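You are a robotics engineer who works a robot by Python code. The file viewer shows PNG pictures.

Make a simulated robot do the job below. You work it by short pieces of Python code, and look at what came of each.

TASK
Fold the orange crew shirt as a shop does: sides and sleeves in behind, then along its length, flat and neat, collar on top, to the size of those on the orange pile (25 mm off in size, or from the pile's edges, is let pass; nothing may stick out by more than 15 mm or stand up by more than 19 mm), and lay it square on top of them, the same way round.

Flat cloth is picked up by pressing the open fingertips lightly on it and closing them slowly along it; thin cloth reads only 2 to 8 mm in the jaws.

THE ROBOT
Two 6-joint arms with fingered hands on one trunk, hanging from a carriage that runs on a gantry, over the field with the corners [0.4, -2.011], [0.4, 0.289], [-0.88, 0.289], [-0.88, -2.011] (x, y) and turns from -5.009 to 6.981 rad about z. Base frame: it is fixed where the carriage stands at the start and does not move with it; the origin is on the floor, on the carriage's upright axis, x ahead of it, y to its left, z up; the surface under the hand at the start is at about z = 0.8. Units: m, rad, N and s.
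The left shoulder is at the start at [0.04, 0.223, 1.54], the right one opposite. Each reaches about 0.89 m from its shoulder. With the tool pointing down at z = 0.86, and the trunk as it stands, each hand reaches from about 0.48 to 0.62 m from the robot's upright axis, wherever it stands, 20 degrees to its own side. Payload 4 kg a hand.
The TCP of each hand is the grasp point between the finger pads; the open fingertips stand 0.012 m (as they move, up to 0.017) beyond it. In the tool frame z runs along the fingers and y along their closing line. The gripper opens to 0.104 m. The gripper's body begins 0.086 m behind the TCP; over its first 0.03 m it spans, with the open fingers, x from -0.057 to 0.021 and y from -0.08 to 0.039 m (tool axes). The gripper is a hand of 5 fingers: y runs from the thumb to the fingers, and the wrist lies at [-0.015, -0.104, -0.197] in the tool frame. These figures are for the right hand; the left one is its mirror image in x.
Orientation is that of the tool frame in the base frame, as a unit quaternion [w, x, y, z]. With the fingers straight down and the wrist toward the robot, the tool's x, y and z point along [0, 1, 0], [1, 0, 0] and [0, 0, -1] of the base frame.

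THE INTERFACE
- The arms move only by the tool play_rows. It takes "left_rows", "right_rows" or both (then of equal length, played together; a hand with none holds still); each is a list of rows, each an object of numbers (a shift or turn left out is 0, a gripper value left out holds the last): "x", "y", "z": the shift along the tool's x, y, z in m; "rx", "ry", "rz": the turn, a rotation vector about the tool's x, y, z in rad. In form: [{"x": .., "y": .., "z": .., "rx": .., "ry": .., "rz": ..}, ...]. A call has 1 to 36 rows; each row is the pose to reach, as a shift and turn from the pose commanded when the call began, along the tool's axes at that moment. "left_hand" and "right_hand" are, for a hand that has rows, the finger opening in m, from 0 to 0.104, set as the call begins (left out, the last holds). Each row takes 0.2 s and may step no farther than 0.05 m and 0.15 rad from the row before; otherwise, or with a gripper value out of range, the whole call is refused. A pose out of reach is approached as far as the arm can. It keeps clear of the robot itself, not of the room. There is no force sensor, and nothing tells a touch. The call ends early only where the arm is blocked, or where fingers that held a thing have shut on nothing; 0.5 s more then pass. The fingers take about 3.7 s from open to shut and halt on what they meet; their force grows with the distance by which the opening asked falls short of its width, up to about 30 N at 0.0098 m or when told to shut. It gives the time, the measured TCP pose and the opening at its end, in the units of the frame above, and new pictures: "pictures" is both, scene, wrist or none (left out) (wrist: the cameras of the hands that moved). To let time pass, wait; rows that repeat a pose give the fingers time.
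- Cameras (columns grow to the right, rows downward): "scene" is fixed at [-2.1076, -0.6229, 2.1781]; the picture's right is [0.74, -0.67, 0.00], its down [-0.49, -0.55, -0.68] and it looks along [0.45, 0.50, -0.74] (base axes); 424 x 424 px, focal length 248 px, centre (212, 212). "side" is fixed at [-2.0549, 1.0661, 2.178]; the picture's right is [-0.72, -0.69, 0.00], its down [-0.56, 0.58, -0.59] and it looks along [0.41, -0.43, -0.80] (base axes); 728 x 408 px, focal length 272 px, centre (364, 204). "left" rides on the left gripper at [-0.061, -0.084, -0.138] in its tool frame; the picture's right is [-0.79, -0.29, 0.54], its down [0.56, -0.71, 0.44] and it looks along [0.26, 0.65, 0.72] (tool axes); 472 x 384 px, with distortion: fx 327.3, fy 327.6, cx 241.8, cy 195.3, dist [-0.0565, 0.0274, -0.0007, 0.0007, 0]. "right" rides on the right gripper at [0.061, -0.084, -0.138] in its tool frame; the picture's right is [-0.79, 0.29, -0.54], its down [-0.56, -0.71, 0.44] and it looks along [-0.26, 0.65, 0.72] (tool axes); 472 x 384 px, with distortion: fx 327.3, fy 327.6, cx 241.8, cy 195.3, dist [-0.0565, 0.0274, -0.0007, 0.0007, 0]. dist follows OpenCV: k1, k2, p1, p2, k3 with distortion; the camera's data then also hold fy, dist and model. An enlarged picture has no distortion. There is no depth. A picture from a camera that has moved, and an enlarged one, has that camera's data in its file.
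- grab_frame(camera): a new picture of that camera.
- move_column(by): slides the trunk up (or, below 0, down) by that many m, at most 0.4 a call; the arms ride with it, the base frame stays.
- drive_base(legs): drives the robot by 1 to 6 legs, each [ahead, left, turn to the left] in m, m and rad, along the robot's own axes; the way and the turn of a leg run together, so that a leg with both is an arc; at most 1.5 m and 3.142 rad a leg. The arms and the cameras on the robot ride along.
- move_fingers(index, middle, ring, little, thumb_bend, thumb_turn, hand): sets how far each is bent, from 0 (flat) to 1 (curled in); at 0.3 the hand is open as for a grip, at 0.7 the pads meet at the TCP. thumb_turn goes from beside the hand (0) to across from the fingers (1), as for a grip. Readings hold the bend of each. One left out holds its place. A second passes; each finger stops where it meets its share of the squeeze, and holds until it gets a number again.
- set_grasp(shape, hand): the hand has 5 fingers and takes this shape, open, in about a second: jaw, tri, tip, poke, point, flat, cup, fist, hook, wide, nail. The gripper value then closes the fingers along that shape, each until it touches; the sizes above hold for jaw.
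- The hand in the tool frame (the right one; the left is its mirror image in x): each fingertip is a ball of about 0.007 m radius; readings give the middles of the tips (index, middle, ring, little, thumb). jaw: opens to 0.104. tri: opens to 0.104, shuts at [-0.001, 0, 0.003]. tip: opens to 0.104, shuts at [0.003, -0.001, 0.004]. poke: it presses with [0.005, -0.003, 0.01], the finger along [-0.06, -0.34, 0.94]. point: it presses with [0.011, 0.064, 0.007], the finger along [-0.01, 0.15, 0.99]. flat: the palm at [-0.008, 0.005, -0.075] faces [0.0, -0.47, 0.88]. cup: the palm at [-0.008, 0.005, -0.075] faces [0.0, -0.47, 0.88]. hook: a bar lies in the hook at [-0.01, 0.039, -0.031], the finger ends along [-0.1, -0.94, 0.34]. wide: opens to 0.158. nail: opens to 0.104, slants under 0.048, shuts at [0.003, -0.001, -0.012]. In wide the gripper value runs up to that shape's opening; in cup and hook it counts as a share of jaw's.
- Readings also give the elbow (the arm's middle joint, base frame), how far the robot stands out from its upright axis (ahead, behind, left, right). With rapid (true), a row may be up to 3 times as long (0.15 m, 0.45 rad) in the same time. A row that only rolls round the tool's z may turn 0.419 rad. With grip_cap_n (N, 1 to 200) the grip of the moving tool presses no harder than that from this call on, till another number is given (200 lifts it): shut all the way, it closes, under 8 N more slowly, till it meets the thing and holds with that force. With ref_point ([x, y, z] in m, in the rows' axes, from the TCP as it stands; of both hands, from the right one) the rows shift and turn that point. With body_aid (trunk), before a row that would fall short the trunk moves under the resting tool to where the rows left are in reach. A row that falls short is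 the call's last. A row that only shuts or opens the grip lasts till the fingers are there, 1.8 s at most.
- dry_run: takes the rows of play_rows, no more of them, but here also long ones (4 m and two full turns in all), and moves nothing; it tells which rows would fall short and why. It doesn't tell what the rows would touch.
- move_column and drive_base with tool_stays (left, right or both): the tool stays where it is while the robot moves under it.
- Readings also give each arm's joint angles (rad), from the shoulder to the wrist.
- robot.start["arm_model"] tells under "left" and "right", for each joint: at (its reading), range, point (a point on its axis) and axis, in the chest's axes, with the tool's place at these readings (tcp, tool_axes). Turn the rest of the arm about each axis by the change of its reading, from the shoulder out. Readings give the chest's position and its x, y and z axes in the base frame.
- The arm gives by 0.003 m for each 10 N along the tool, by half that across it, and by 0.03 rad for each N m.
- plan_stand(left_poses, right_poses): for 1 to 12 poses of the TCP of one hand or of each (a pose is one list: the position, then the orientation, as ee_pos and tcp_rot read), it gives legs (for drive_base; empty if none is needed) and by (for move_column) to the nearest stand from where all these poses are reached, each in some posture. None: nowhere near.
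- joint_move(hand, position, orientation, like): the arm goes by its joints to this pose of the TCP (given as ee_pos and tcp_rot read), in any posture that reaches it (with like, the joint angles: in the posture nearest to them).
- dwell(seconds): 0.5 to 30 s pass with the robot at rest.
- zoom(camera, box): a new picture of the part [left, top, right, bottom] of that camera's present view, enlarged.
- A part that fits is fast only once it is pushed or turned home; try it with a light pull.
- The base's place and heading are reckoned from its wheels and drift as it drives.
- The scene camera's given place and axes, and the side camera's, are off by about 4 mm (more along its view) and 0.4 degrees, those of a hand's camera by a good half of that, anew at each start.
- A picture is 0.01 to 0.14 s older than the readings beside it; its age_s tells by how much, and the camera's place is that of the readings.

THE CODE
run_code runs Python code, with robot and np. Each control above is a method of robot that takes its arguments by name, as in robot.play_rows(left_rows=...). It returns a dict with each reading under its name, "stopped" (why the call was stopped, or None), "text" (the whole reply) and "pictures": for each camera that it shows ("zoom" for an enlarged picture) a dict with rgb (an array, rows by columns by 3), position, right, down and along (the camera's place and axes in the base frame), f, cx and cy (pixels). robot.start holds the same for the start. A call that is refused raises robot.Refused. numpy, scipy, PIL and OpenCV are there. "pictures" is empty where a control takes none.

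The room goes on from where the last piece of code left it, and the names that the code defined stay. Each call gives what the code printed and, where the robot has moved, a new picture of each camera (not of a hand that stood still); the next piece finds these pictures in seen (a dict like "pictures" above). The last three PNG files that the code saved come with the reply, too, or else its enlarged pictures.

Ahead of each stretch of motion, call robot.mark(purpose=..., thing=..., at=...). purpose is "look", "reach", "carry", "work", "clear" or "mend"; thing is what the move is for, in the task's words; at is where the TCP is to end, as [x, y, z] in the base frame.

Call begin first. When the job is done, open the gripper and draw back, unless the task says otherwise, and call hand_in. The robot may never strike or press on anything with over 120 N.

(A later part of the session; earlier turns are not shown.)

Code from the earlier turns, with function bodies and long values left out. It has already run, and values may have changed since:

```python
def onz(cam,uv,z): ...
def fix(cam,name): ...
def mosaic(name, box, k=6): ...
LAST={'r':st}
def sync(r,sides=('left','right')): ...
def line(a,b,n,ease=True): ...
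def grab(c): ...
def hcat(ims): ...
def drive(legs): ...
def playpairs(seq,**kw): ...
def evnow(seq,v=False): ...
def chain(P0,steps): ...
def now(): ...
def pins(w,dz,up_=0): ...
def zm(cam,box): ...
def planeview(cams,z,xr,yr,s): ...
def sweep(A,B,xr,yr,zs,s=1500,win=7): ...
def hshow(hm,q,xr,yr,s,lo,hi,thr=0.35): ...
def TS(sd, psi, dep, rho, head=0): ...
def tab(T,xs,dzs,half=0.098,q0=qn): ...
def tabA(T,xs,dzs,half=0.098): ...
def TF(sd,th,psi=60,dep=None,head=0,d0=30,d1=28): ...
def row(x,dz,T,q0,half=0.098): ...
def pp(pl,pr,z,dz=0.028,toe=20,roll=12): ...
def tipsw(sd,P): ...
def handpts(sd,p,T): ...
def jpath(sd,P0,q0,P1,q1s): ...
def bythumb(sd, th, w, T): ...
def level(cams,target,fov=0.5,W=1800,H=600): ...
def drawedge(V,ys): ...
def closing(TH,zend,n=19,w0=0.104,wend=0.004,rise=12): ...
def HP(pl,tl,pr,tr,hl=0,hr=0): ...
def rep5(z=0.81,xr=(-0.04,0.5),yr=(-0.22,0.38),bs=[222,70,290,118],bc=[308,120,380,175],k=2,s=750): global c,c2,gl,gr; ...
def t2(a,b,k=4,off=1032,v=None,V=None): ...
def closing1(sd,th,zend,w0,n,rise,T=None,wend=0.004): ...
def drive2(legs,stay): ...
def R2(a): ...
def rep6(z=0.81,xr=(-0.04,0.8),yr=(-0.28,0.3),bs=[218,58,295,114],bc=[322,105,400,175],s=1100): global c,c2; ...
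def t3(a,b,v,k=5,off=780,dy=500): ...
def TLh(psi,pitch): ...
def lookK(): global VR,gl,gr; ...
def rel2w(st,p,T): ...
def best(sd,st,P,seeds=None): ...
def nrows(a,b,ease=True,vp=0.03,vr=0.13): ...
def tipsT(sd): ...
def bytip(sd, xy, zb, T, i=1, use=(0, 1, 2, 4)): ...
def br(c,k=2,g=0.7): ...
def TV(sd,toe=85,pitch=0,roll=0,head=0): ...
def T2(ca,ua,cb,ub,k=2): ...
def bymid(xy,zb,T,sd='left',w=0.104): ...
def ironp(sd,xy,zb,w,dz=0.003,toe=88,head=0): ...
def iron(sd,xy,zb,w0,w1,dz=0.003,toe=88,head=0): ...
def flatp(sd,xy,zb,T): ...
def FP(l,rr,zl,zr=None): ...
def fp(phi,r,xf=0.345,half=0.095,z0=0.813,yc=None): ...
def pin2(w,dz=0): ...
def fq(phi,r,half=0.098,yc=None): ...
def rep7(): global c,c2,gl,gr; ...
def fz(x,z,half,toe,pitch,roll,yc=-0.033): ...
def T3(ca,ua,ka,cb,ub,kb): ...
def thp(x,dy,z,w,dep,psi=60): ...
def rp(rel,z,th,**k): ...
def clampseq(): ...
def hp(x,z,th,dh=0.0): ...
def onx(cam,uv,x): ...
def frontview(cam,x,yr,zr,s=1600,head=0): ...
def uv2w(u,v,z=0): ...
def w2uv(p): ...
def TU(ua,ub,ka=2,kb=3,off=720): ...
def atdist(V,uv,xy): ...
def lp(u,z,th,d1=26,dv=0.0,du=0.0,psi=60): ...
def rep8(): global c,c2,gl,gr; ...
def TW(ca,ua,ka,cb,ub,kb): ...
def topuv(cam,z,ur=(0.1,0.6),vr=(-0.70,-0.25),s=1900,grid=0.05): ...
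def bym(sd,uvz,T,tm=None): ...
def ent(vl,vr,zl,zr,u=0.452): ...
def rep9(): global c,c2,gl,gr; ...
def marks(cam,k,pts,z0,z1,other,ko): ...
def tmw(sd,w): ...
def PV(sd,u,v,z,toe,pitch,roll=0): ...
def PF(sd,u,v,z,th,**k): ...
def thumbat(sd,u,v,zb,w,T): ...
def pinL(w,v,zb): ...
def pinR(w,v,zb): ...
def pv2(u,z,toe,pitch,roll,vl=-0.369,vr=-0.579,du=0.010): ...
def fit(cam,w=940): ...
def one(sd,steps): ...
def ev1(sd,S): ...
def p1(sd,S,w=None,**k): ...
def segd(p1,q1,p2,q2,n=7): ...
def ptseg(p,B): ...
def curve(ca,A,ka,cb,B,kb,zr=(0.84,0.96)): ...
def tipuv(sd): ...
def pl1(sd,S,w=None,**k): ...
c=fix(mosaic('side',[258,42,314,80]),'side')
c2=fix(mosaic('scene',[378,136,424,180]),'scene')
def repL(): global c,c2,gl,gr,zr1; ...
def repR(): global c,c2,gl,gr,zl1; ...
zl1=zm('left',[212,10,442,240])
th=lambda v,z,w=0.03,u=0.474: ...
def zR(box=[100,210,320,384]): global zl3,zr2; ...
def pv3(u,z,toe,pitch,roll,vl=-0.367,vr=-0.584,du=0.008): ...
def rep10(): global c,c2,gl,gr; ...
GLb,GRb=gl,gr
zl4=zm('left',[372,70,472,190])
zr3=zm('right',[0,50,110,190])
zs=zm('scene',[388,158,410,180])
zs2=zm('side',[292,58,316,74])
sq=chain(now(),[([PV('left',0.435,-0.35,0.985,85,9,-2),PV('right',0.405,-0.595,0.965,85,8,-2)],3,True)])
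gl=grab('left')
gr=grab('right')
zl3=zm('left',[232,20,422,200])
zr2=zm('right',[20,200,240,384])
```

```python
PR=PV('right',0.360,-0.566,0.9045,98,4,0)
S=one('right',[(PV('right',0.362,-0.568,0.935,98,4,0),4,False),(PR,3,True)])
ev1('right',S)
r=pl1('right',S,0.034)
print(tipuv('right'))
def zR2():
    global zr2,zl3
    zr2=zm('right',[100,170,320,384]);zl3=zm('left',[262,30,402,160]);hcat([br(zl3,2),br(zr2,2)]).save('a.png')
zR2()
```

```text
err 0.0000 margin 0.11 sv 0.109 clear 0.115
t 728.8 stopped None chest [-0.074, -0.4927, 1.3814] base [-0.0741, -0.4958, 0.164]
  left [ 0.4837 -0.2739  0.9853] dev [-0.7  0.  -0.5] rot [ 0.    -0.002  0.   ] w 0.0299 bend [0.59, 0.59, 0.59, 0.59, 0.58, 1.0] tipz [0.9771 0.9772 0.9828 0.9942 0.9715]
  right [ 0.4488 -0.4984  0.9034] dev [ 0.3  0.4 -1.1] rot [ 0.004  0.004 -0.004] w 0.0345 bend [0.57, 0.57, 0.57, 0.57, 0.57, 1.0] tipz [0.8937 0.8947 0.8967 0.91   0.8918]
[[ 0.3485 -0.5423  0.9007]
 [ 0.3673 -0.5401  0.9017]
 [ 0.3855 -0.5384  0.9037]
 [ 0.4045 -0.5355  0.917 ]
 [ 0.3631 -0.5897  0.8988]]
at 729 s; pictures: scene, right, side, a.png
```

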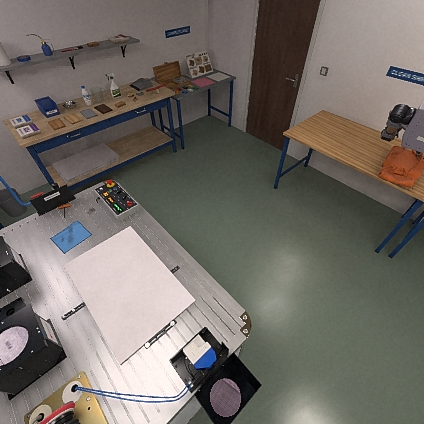

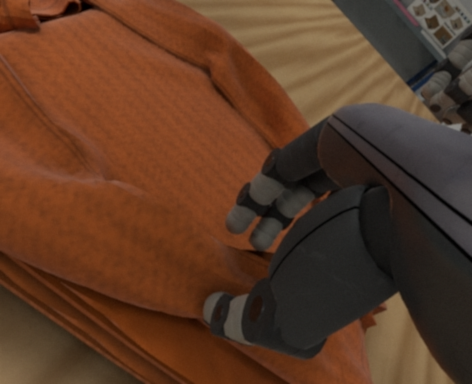

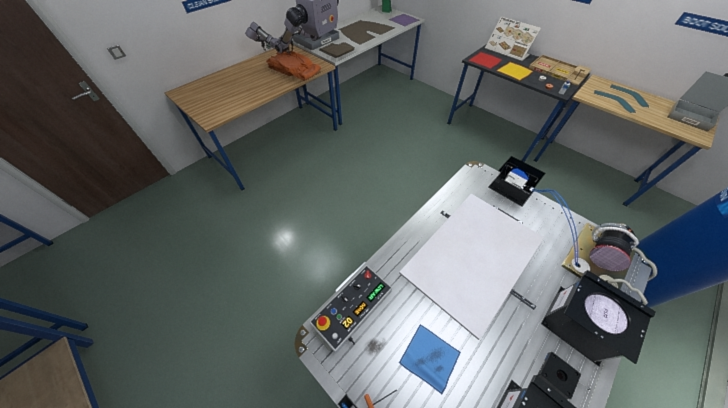

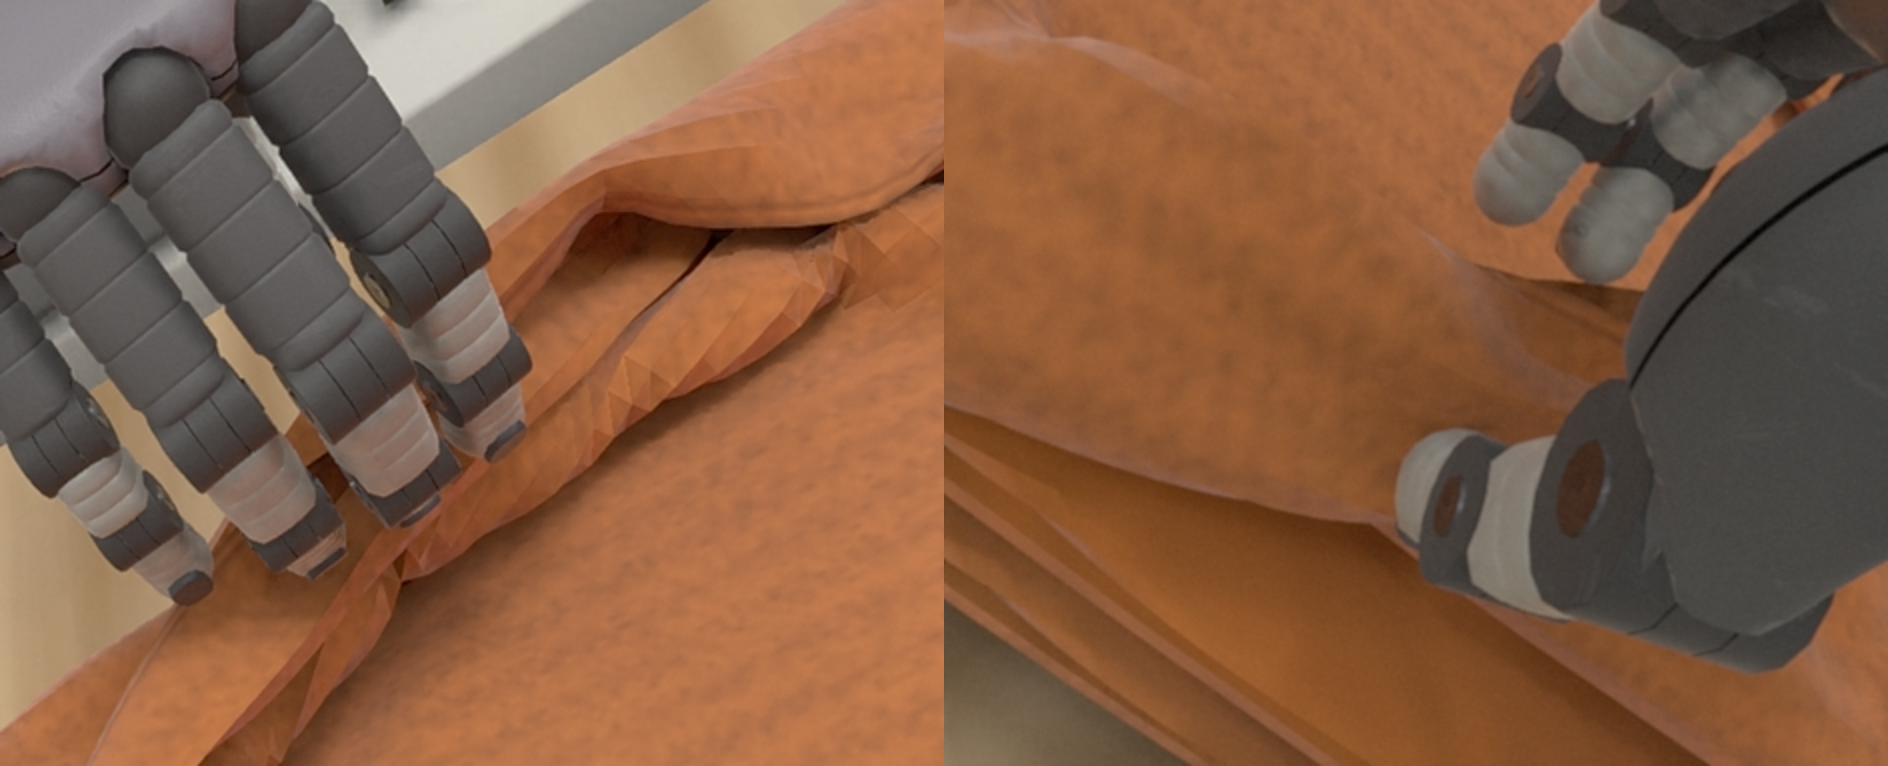

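```python
P1=PV('right',0.360,-0.564,0.9015,98,-3,0);P2=PV('right',0.361,-0.573,0.9015,98,-3,0)
S=one('right',[(P1,2,True)])
ev1('right',S+[P2])
r=pl1('right',S)
r=pl1('right',line(P1,P2,6,False)+[P2],0.0)
S=one('right',[(PV('right',0.361,-0.585,0.932,94,4,0),4,True)])
r=pl1('right',S)
def repR2():
    global gl,gr,zl1,c,c2
    gl=grab('left');gr=grab('right');zl1=zm('left',[212,0,472,230])
    hcat([br(zl1,2),br(gr,2)]).save('a.png')
    c=fix(mosaic('side',[264,42,320,80]),'side');c2=fix(mosaic('scene',[378,138,424,182]),'scene');hcat([br(c,3),br(c2,3)]).save('b.png')
repR2()
```

```text
err 0.0001 margin 0.04 sv 0.109 clear 0.104
t 729.7 stopped None chest [-0.074, -0.4925, 1.3814] base [-0.0741, -0.4958, 0.164]
  left [ 0.4837 -0.2736  0.9853] dev [-0.7  0.3 -0.5] rot [ 0.    -0.002  0.   ] w 0.0299 bend [0.59, 0.59, 0.59, 0.59, 0.58, 1.0] tipz [0.9771 0.9772 0.9828 0.9942 0.9715]
  right [ 0.4484 -0.496   0.9005] dev [ 0.3  0.8 -1. ] rot [ 0.01   0.001 -0.004] w 0.0345 bend [0.57, 0.57, 0.57, 0.57, 0.57, 1.0] tipz [0.8878 0.889  0.8911 0.9044 0.8917]
t 731.5 stopped None chest [-0.0739, -0.4927, 1.3814] base [-0.0741, -0.4958, 0.164]
  left [ 0.4837 -0.2739  0.9853] dev [-0.7  0.  -0.5] rot [ 0.    -0.002  0.   ] w 0.0299 bend [0.59, 0.59, 0.59, 0.59, 0.58, 1.0] tipz [0.9771 0.9772 0.9828 0.9942 0.9715]
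  right [ 0.451  -0.5044  0.9008] dev [ 0.4  1.2 -0.7] rot [ 0.01   0.001 -0.004] w 0.0 bend [0.68, 0.71, 0.72, 0.72, 0.7, 1.0] tipz [0.8887 0.8876 0.8944 0.9064 0.8902]
t 733.4 stopped None chest [-0.074, -0.4928, 1.3813] base [-0.0741, -0.4958, 0.164]
  left [ 0.4836 -0.274   0.9852] dev [-0.8 -0.1 -0.6] rot [ 0.    -0.002  0.   ] w 0.0299 bend [0.59, 0.59, 0.59, 0.59, 0.58, 1.0] tipz [0.977  0.9771 0.9827 0.9941 0.9714]
  right [ 0.4525 -0.5171  0.9314] dev [-0.1  0.3 -0.6] rot [0.001 0.002 0.001] w 0.0 bend [0.68, 0.71, 0.72, 0.72, 0.7, 1.0] tipz [0.92   0.9197 0.925  0.936  0.919 ]
at 734 s; pictures: scene, right, side, a.png, b.png
```

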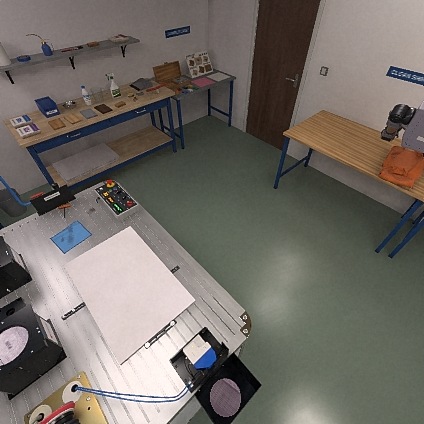

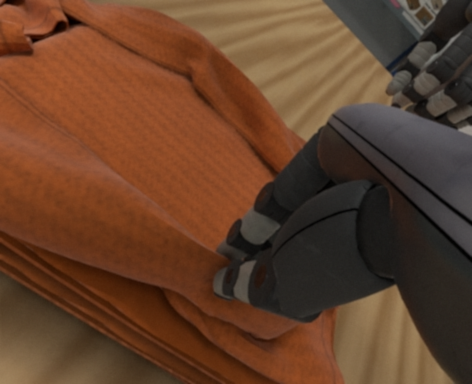

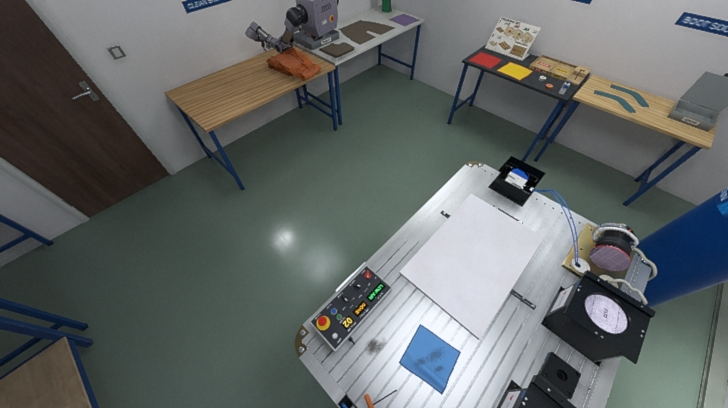

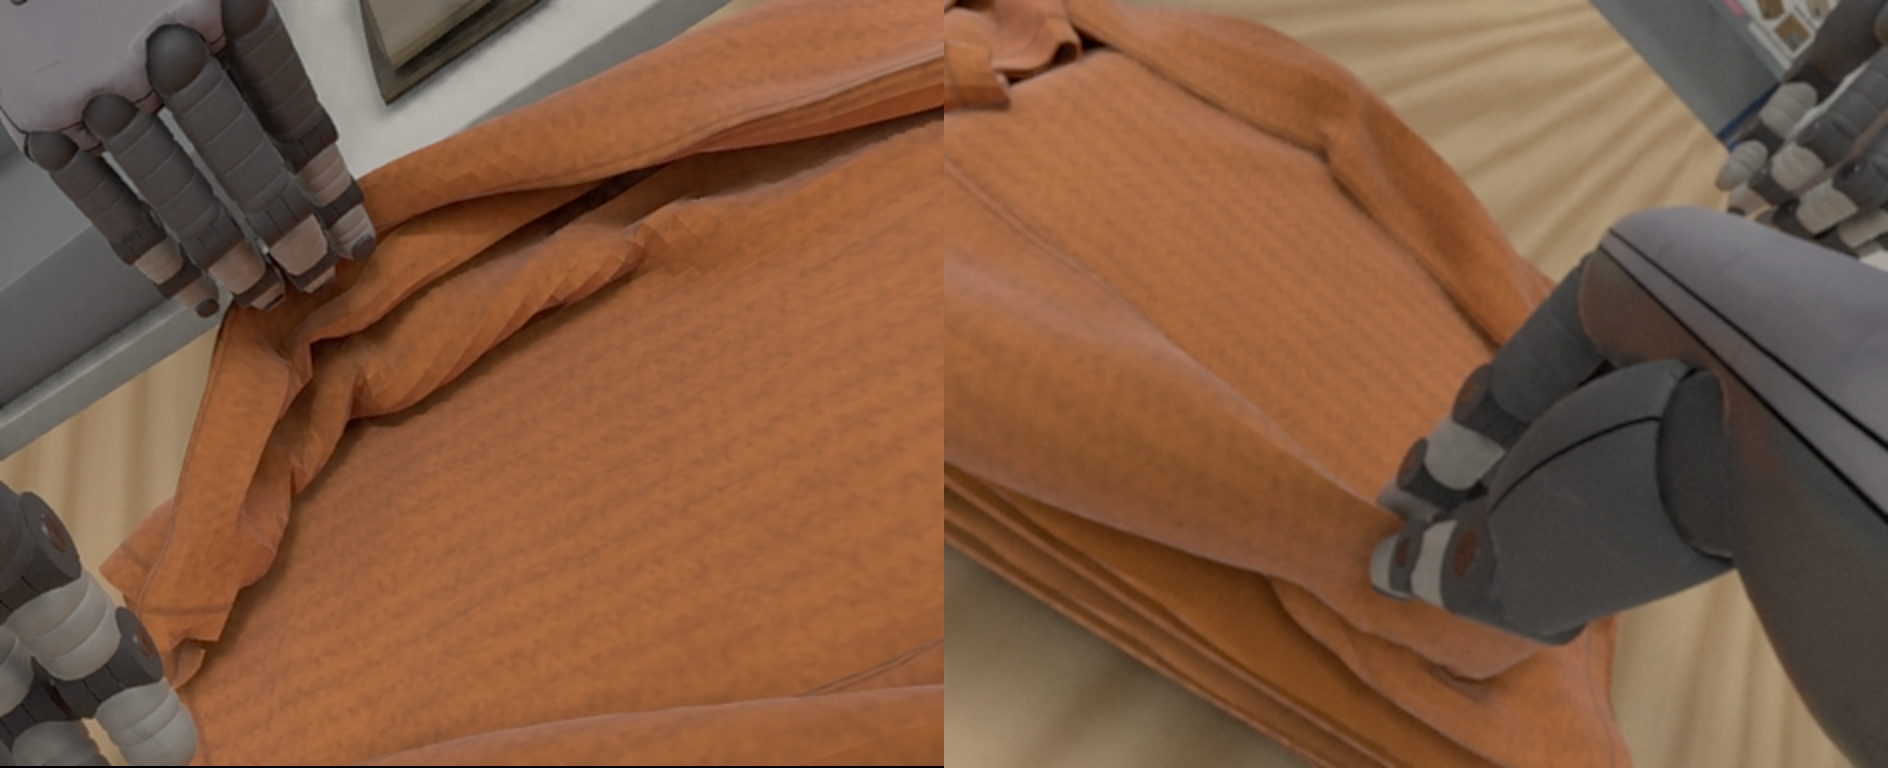

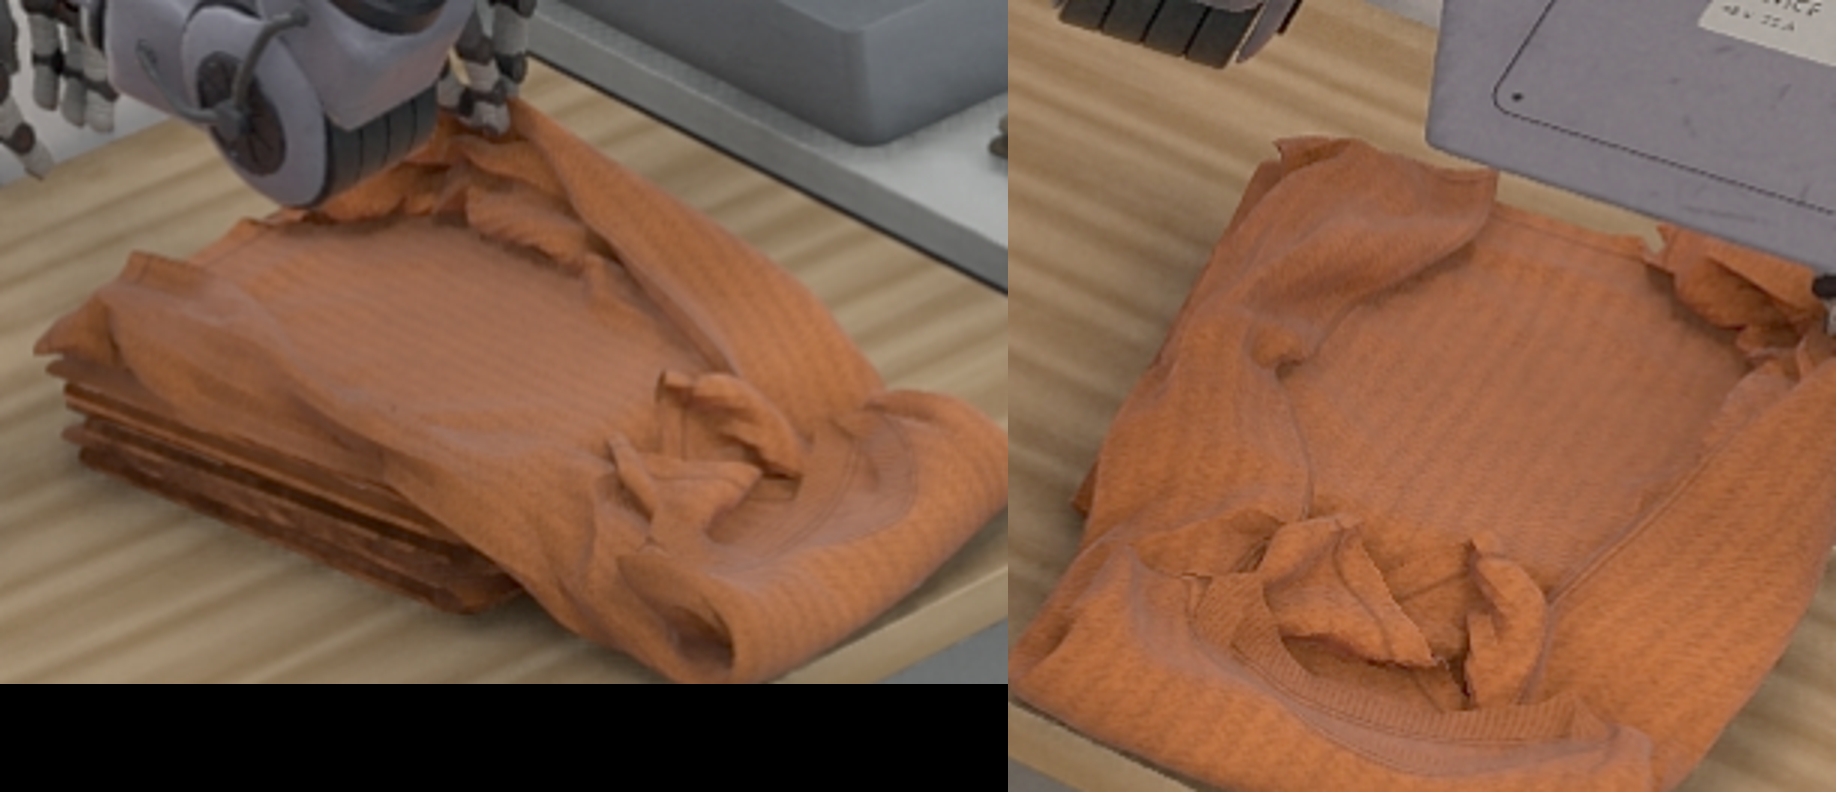

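```python
S=one('right',[(PV('right',0.356,-0.62,0.942,88,14,0),3,False),(PV('right',0.343,-0.66,0.936,80,28,0),4,True)])
ev1('right',S)
r=pl1('right',S)
repR2()
```

```text
err 0.0000 margin 0.17 sv 0.109 clear 0.147
t 735.5 stopped None chest [-0.074, -0.4927, 1.3814] base [-0.0741, -0.4958, 0.164]
  left [ 0.4836 -0.2738  0.9852] dev [-0.8  0.1 -0.6] rot [ 0.    -0.002  0.   ] w 0.0299 bend [0.59, 0.59, 0.59, 0.59, 0.58, 1.0] tipz [0.977  0.9771 0.9827 0.9941 0.9714]
  right [ 0.4478 -0.5943  0.9355] dev [ 0.6  0.  -0.5] rot [ 0.004  0.    -0.001] w 0.0 bend [0.68, 0.71, 0.72, 0.72, 0.7, 1.0] tipz [0.9262 0.9251 0.9293 0.9391 0.9197]
at 736 s; pictures: scene, right, side, a.png, b.png
```

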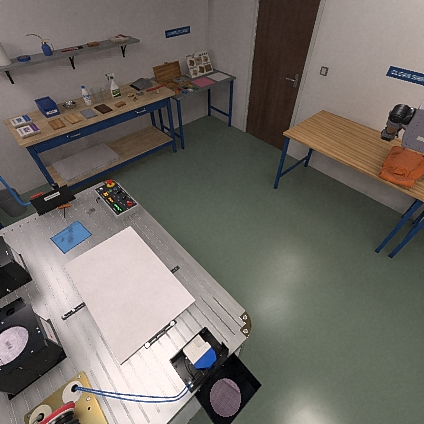

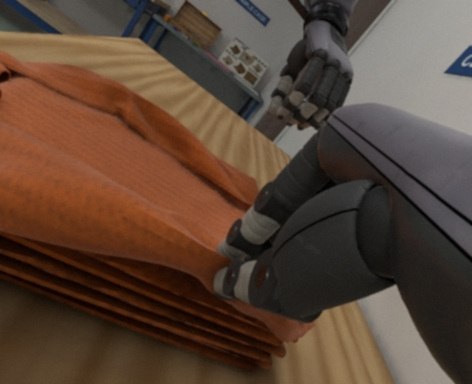

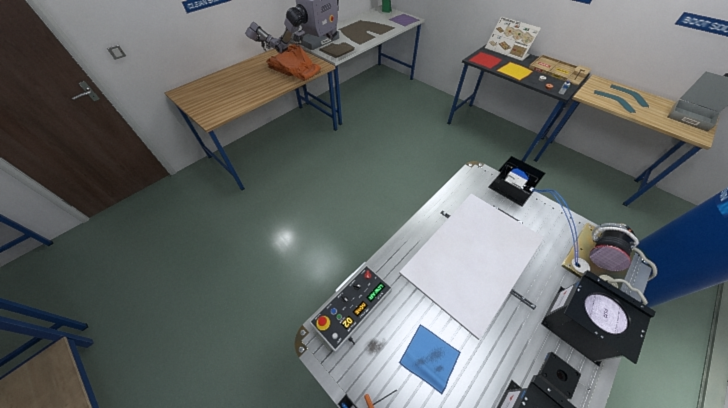

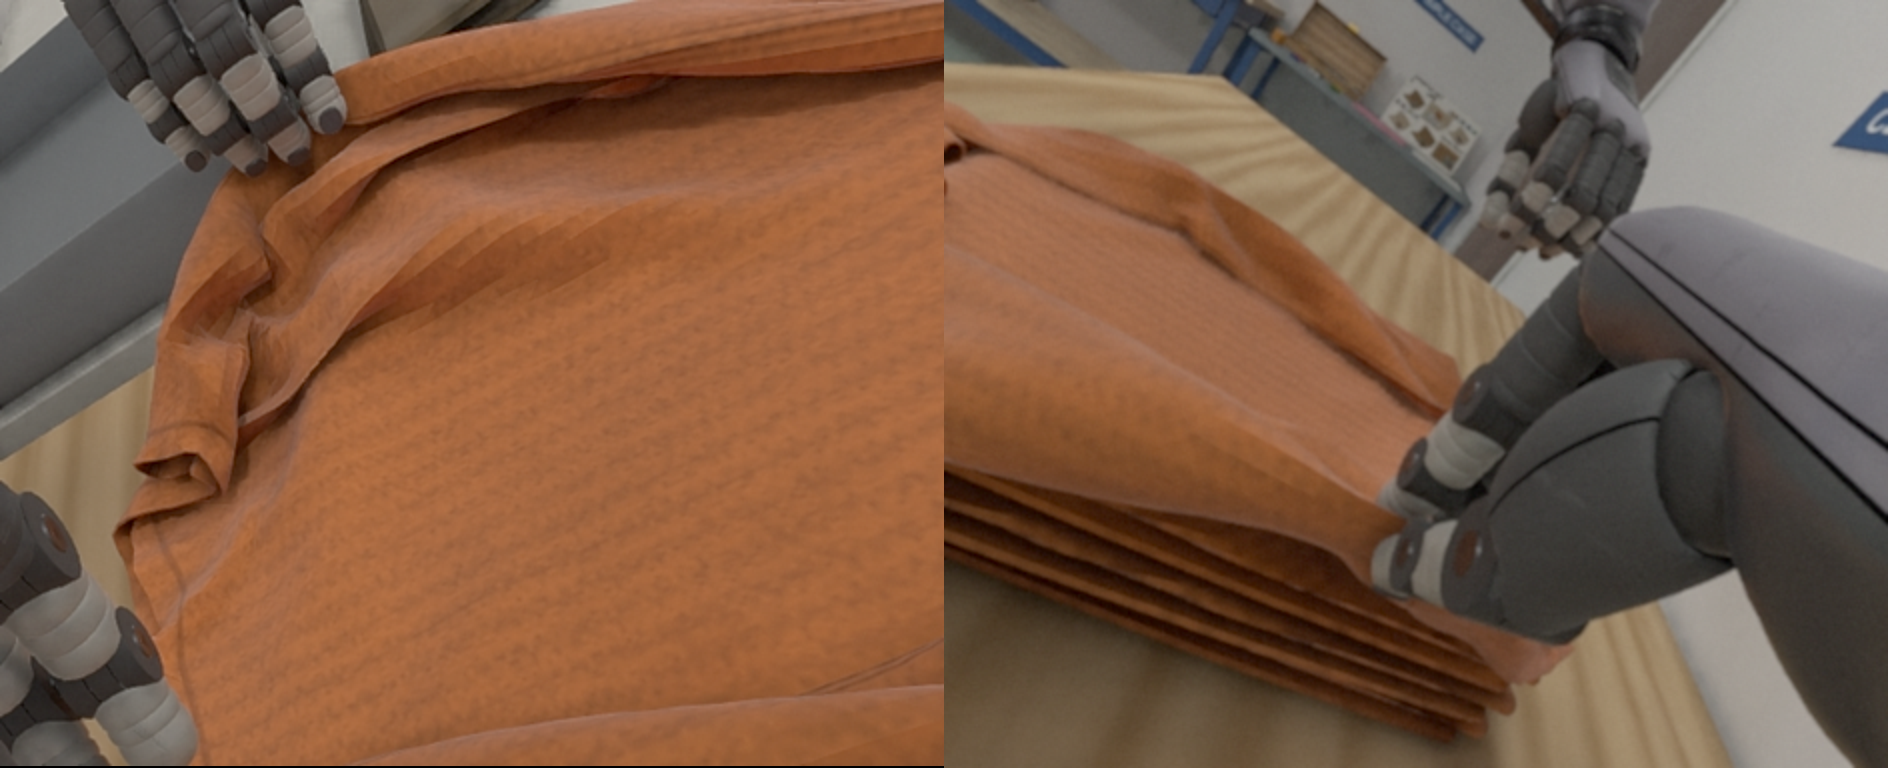

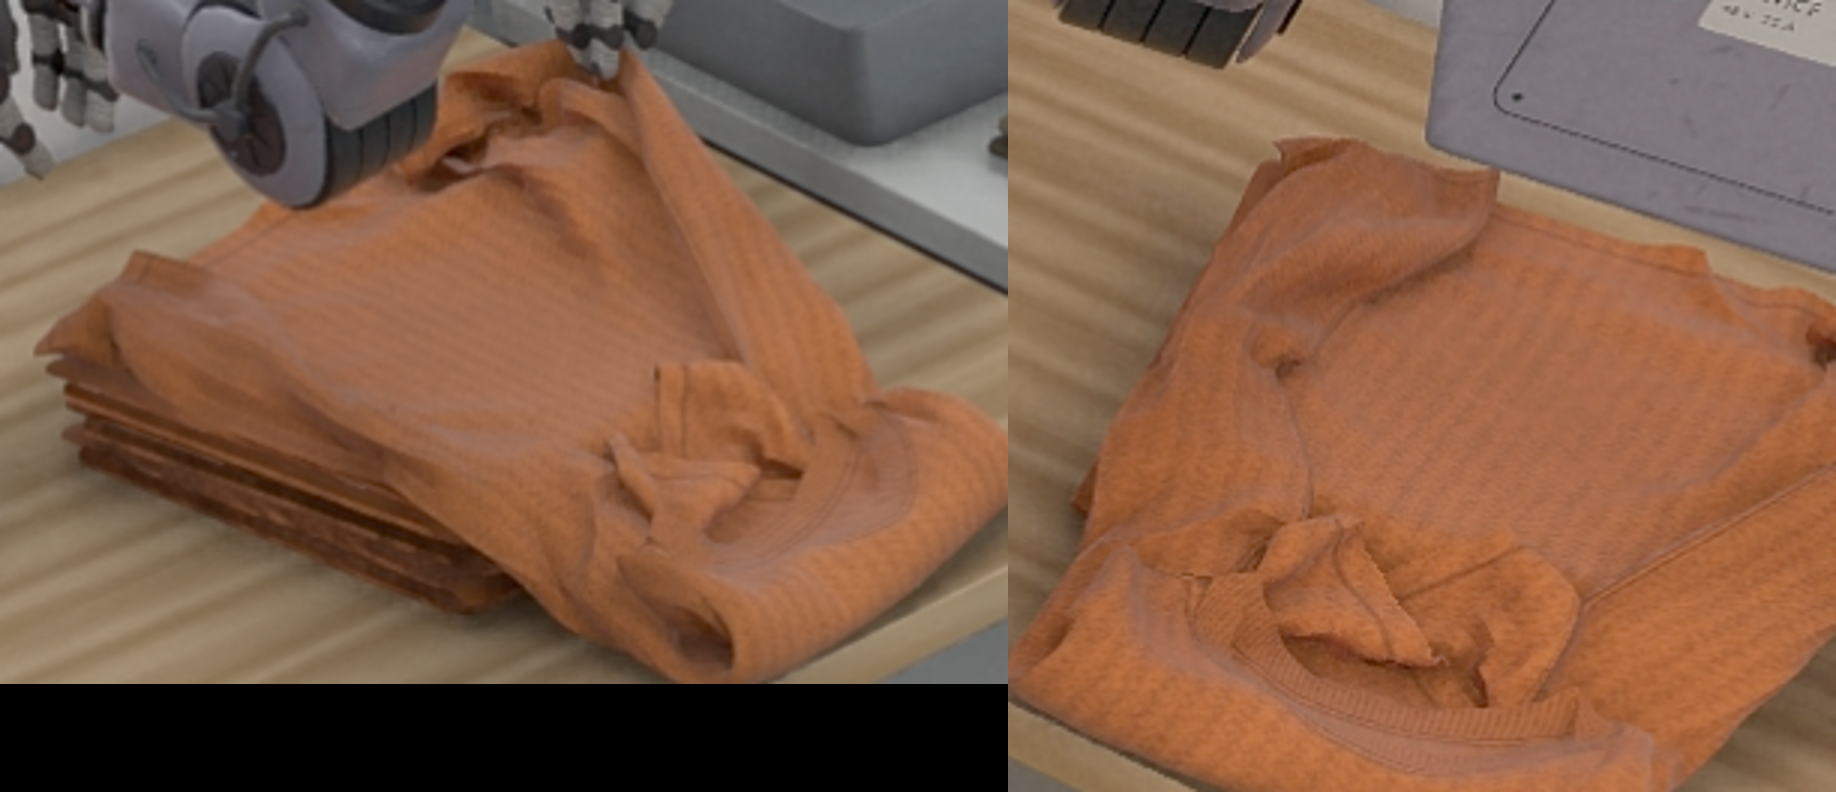

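```python
S=one('right',[(PV('right',0.341,-0.685,0.915,78,30,0),3,False),(PV('right',0.343,-0.695,0.882,78,32,4),3,True)])
ev1('right',S)
r=pl1('right',S)
repR2()
```

```text
err 0.0000 margin 0.26 sv 0.077 clear 0.232
t 737.2 stopped None chest [-0.074, -0.4926, 1.3814] base [-0.0741, -0.4958, 0.164]
  left [ 0.4836 -0.2738  0.9853] dev [-0.8  0.1 -0.5] rot [ 0.    -0.002  0.   ] w 0.0299 bend [0.59, 0.59, 0.59, 0.59, 0.58, 1.0] tipz [0.9771 0.9772 0.9828 0.9942 0.9715]
  right [ 0.4527 -0.6279  0.8809] dev [-0.3  1.  -1.1] rot [ 0.002  0.002 -0.005] w 0.0 bend [0.68, 0.71, 0.72, 0.72, 0.7, 1.0] tipz [0.8724 0.8702 0.8731 0.8815 0.8647]
at 737 s; pictures: scene, right, side, a.png, b.png
```

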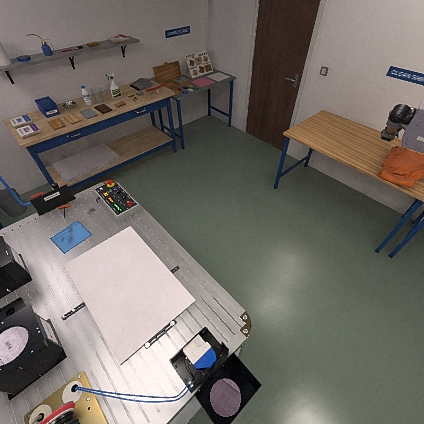

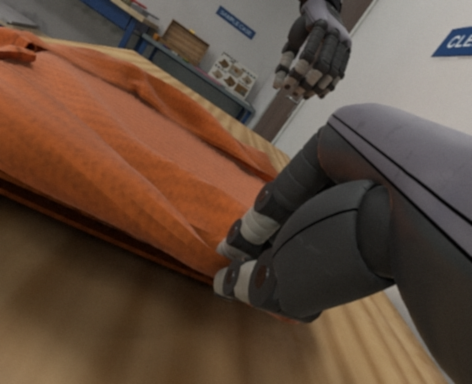

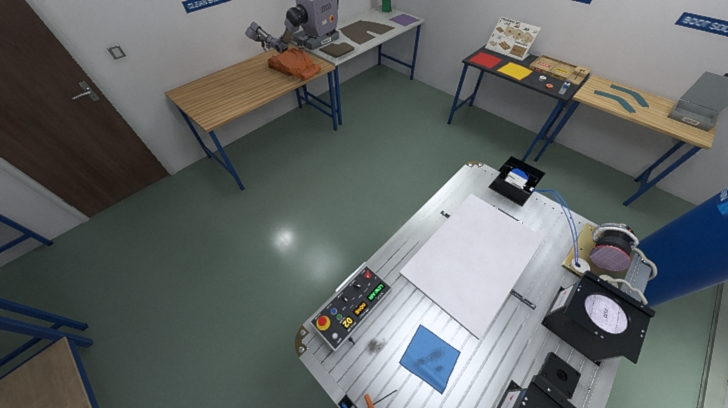

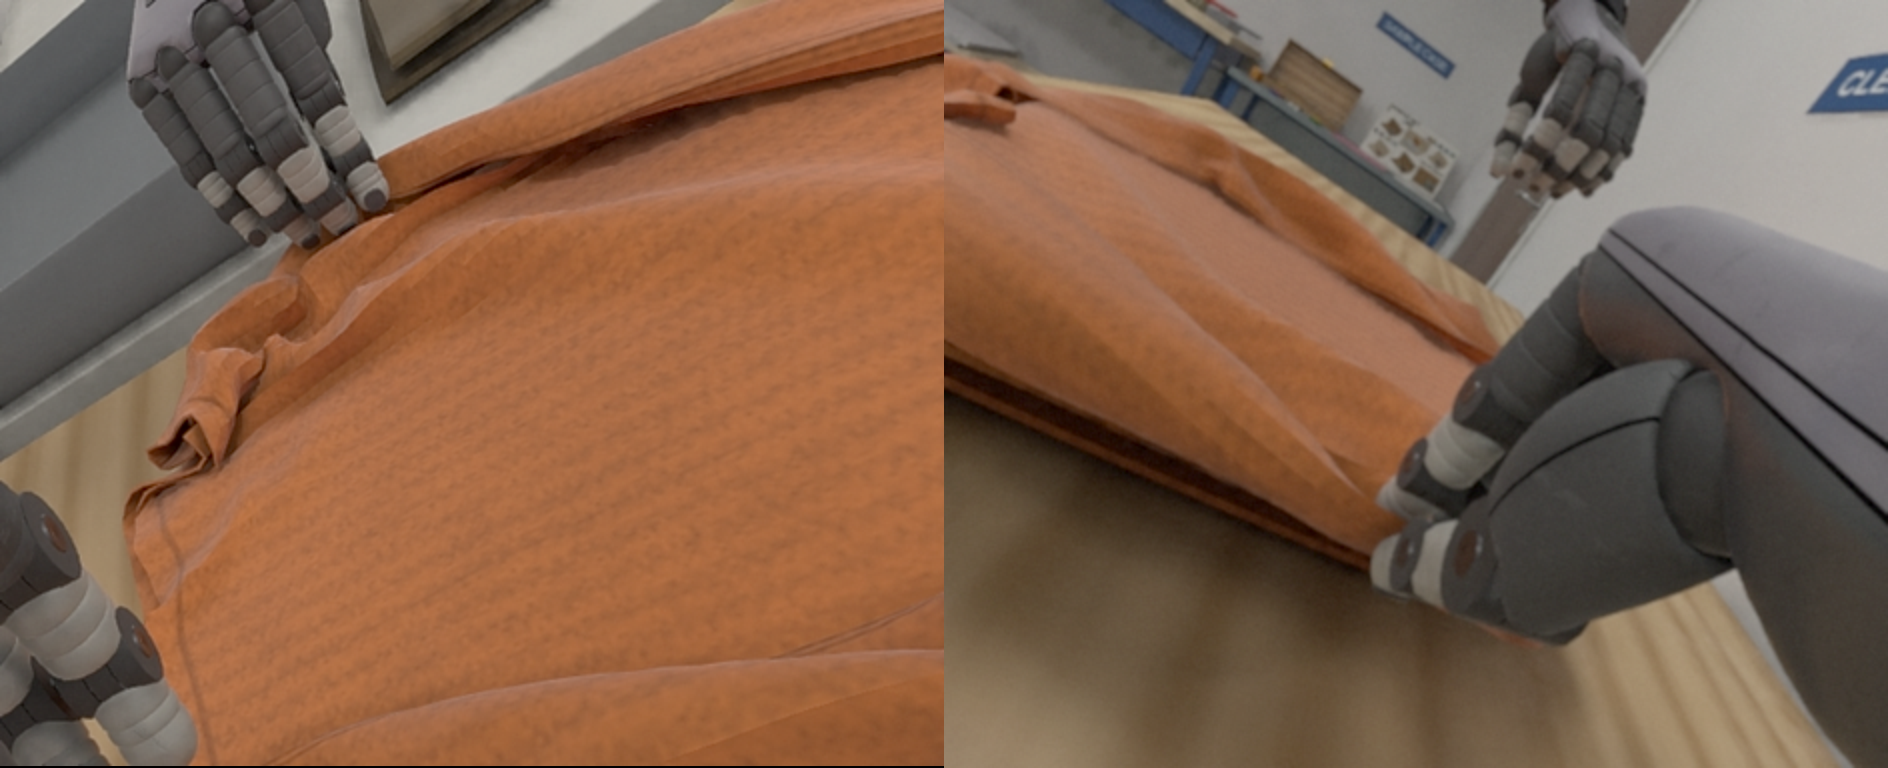

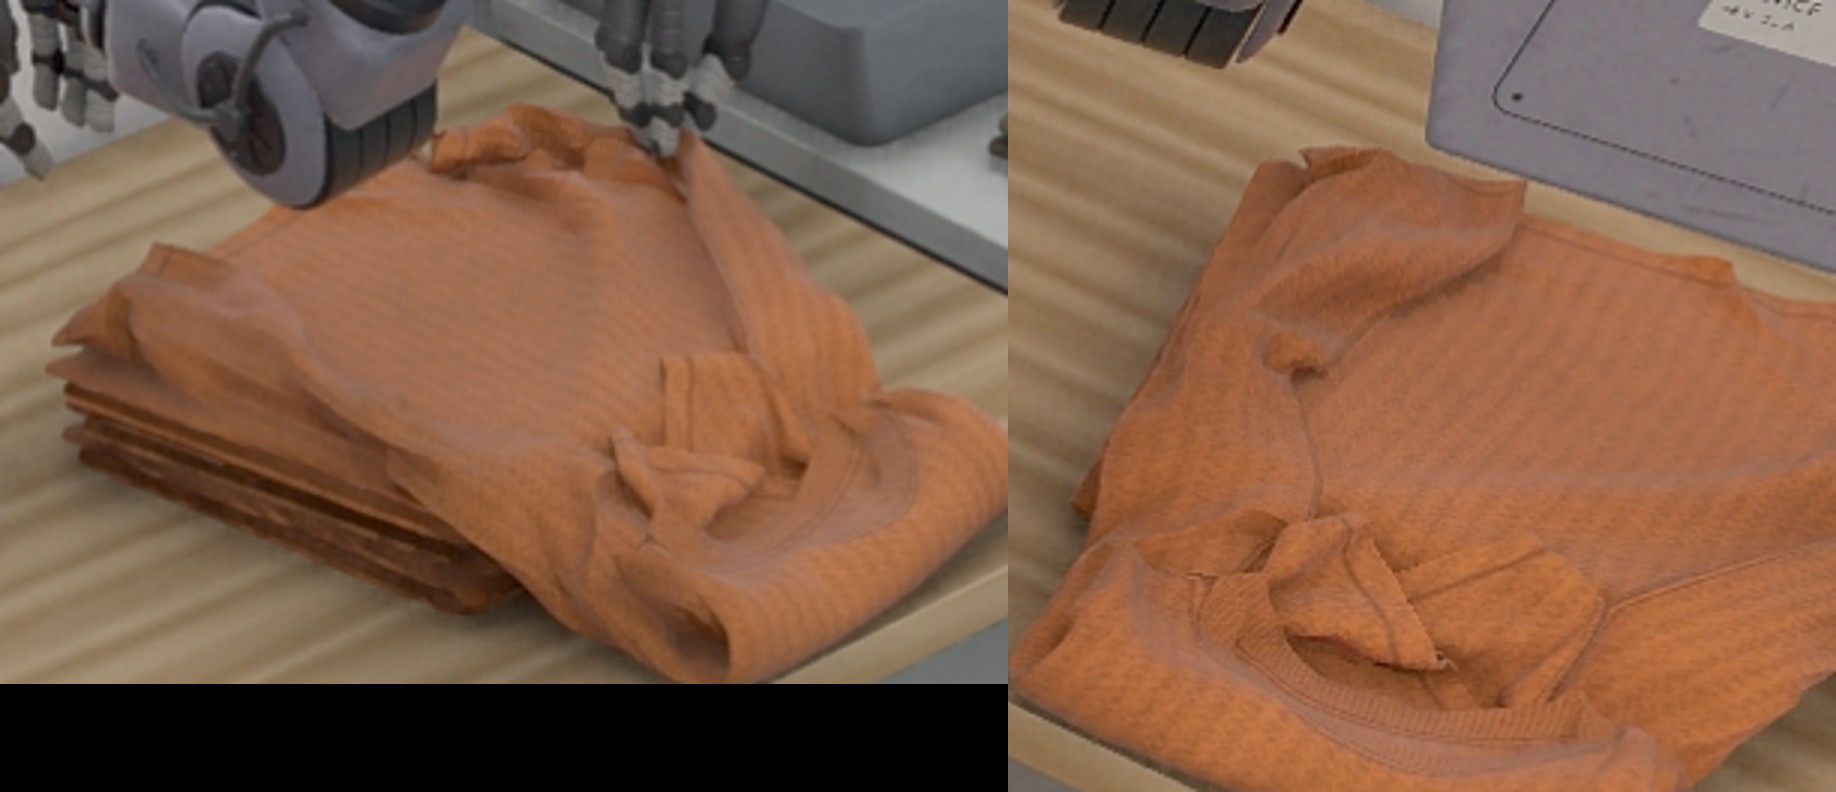

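```python
zl3=zm('left',[215,60,325,170]);zs2=zm('side',[284,45,304,57]);hcat([br(zl3,2),br(zs2,1)]).save('a.png')
hcat([topuv(gl,0.868,ur=(0.1,0.56),vr=(-0.74,-0.30),s=2000),topuv(c,0.868,ur=(0.1,0.56),vr=(-0.74,-0.30),s=2000)]).save('b.png')
```

```text
at 737 s; pictures: a.png, b.png
```

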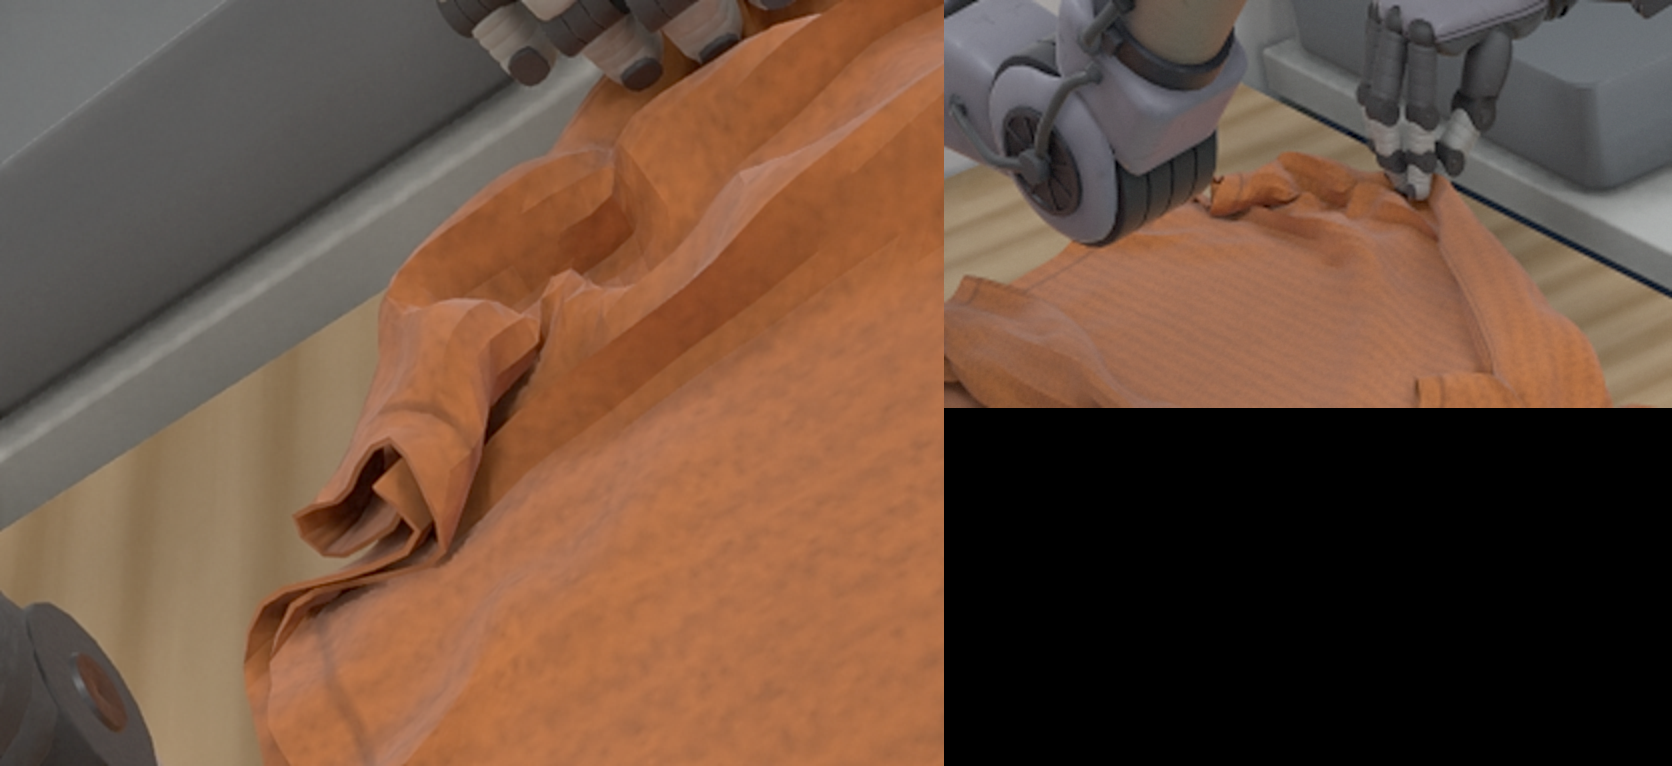

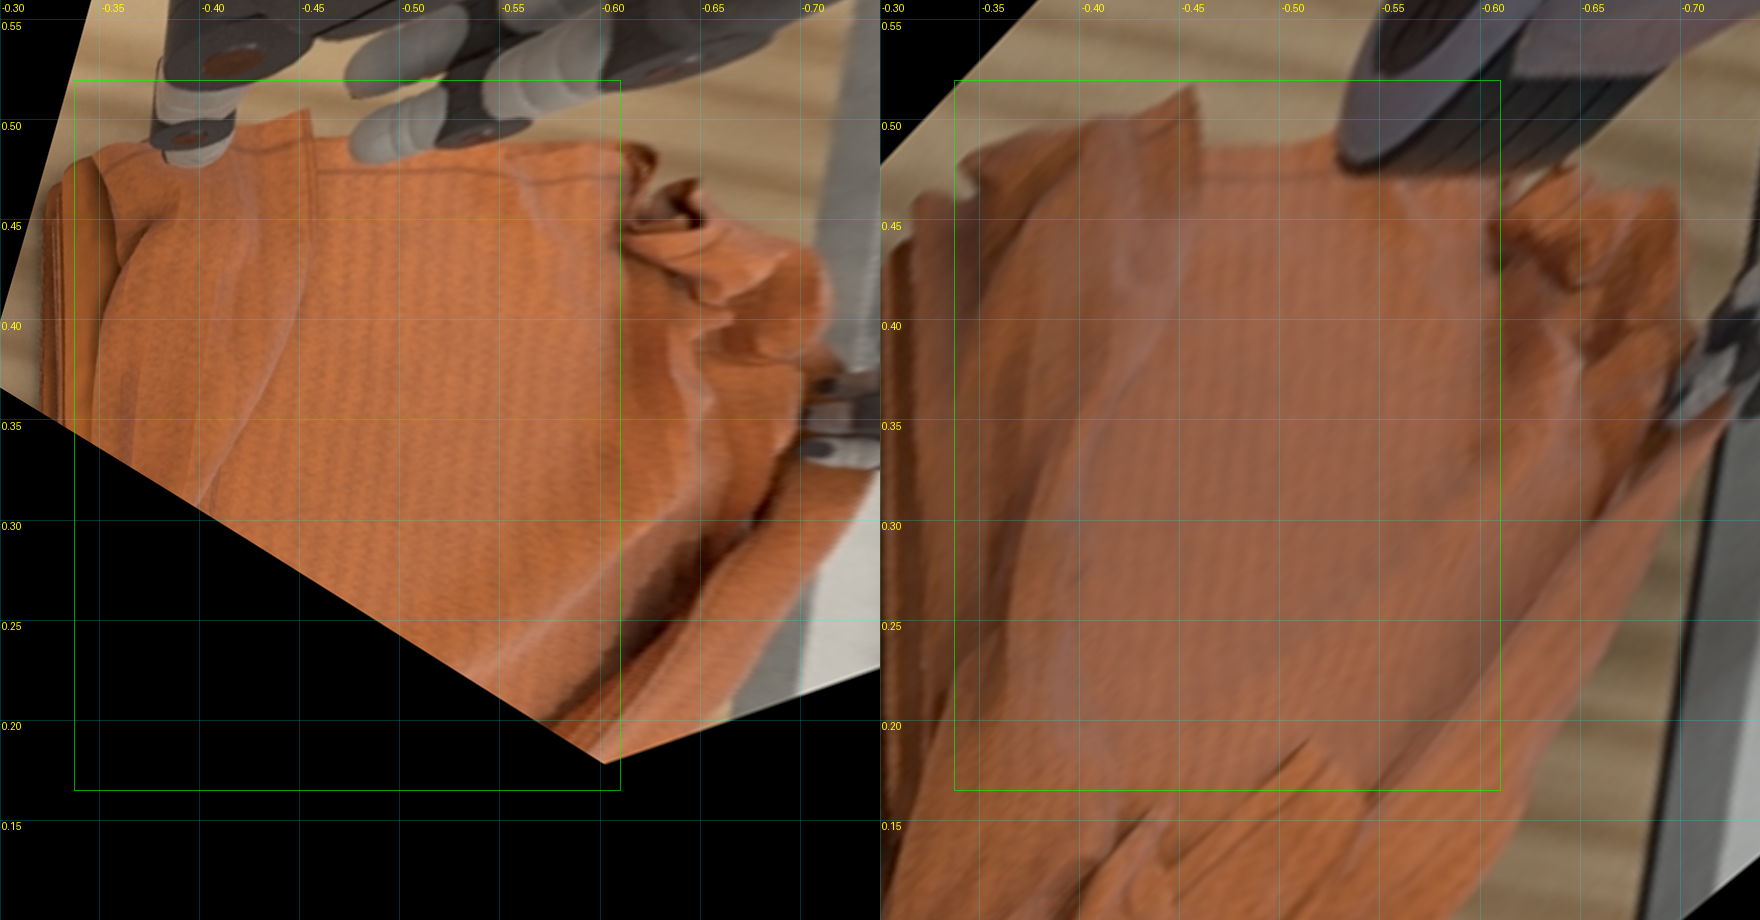

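```python
S=one('right',[(PV('right',0.352,-0.675,0.915,80,24,2),3,False),(PV('right',0.364,-0.635,0.938,85,10,0),3,False),(PV('right',0.374,-0.588,0.936,90,-2,0),4,True)])
ev1('right',S)
r=pl1('right',S)
repR2()
```

```text
err 0.0000 margin 0.11 sv 0.087 clear 0.127
t 740.0 stopped None chest [-0.0741, -0.4927, 1.3814] base [-0.0741, -0.4958, 0.162]
  left [ 0.4835 -0.274   0.9853] dev [-0.9 -0.1 -0.5] rot [ 0.    -0.002  0.   ] w 0.0299 bend [0.59, 0.59, 0.59, 0.59, 0.58, 1.0] tipz [0.9771 0.9772 0.9828 0.9942 0.9715]
  right [ 0.466  -0.5178  0.9348] dev [ 0.1  0.4 -1.2] rot [0.007 0.003 0.   ] w 0.0 bend [0.68, 0.71, 0.72, 0.72, 0.7, 1.0] tipz [0.923  0.9229 0.9283 0.9393 0.9234]
at 740 s; pictures: scene, right, side, a.png, b.png
```

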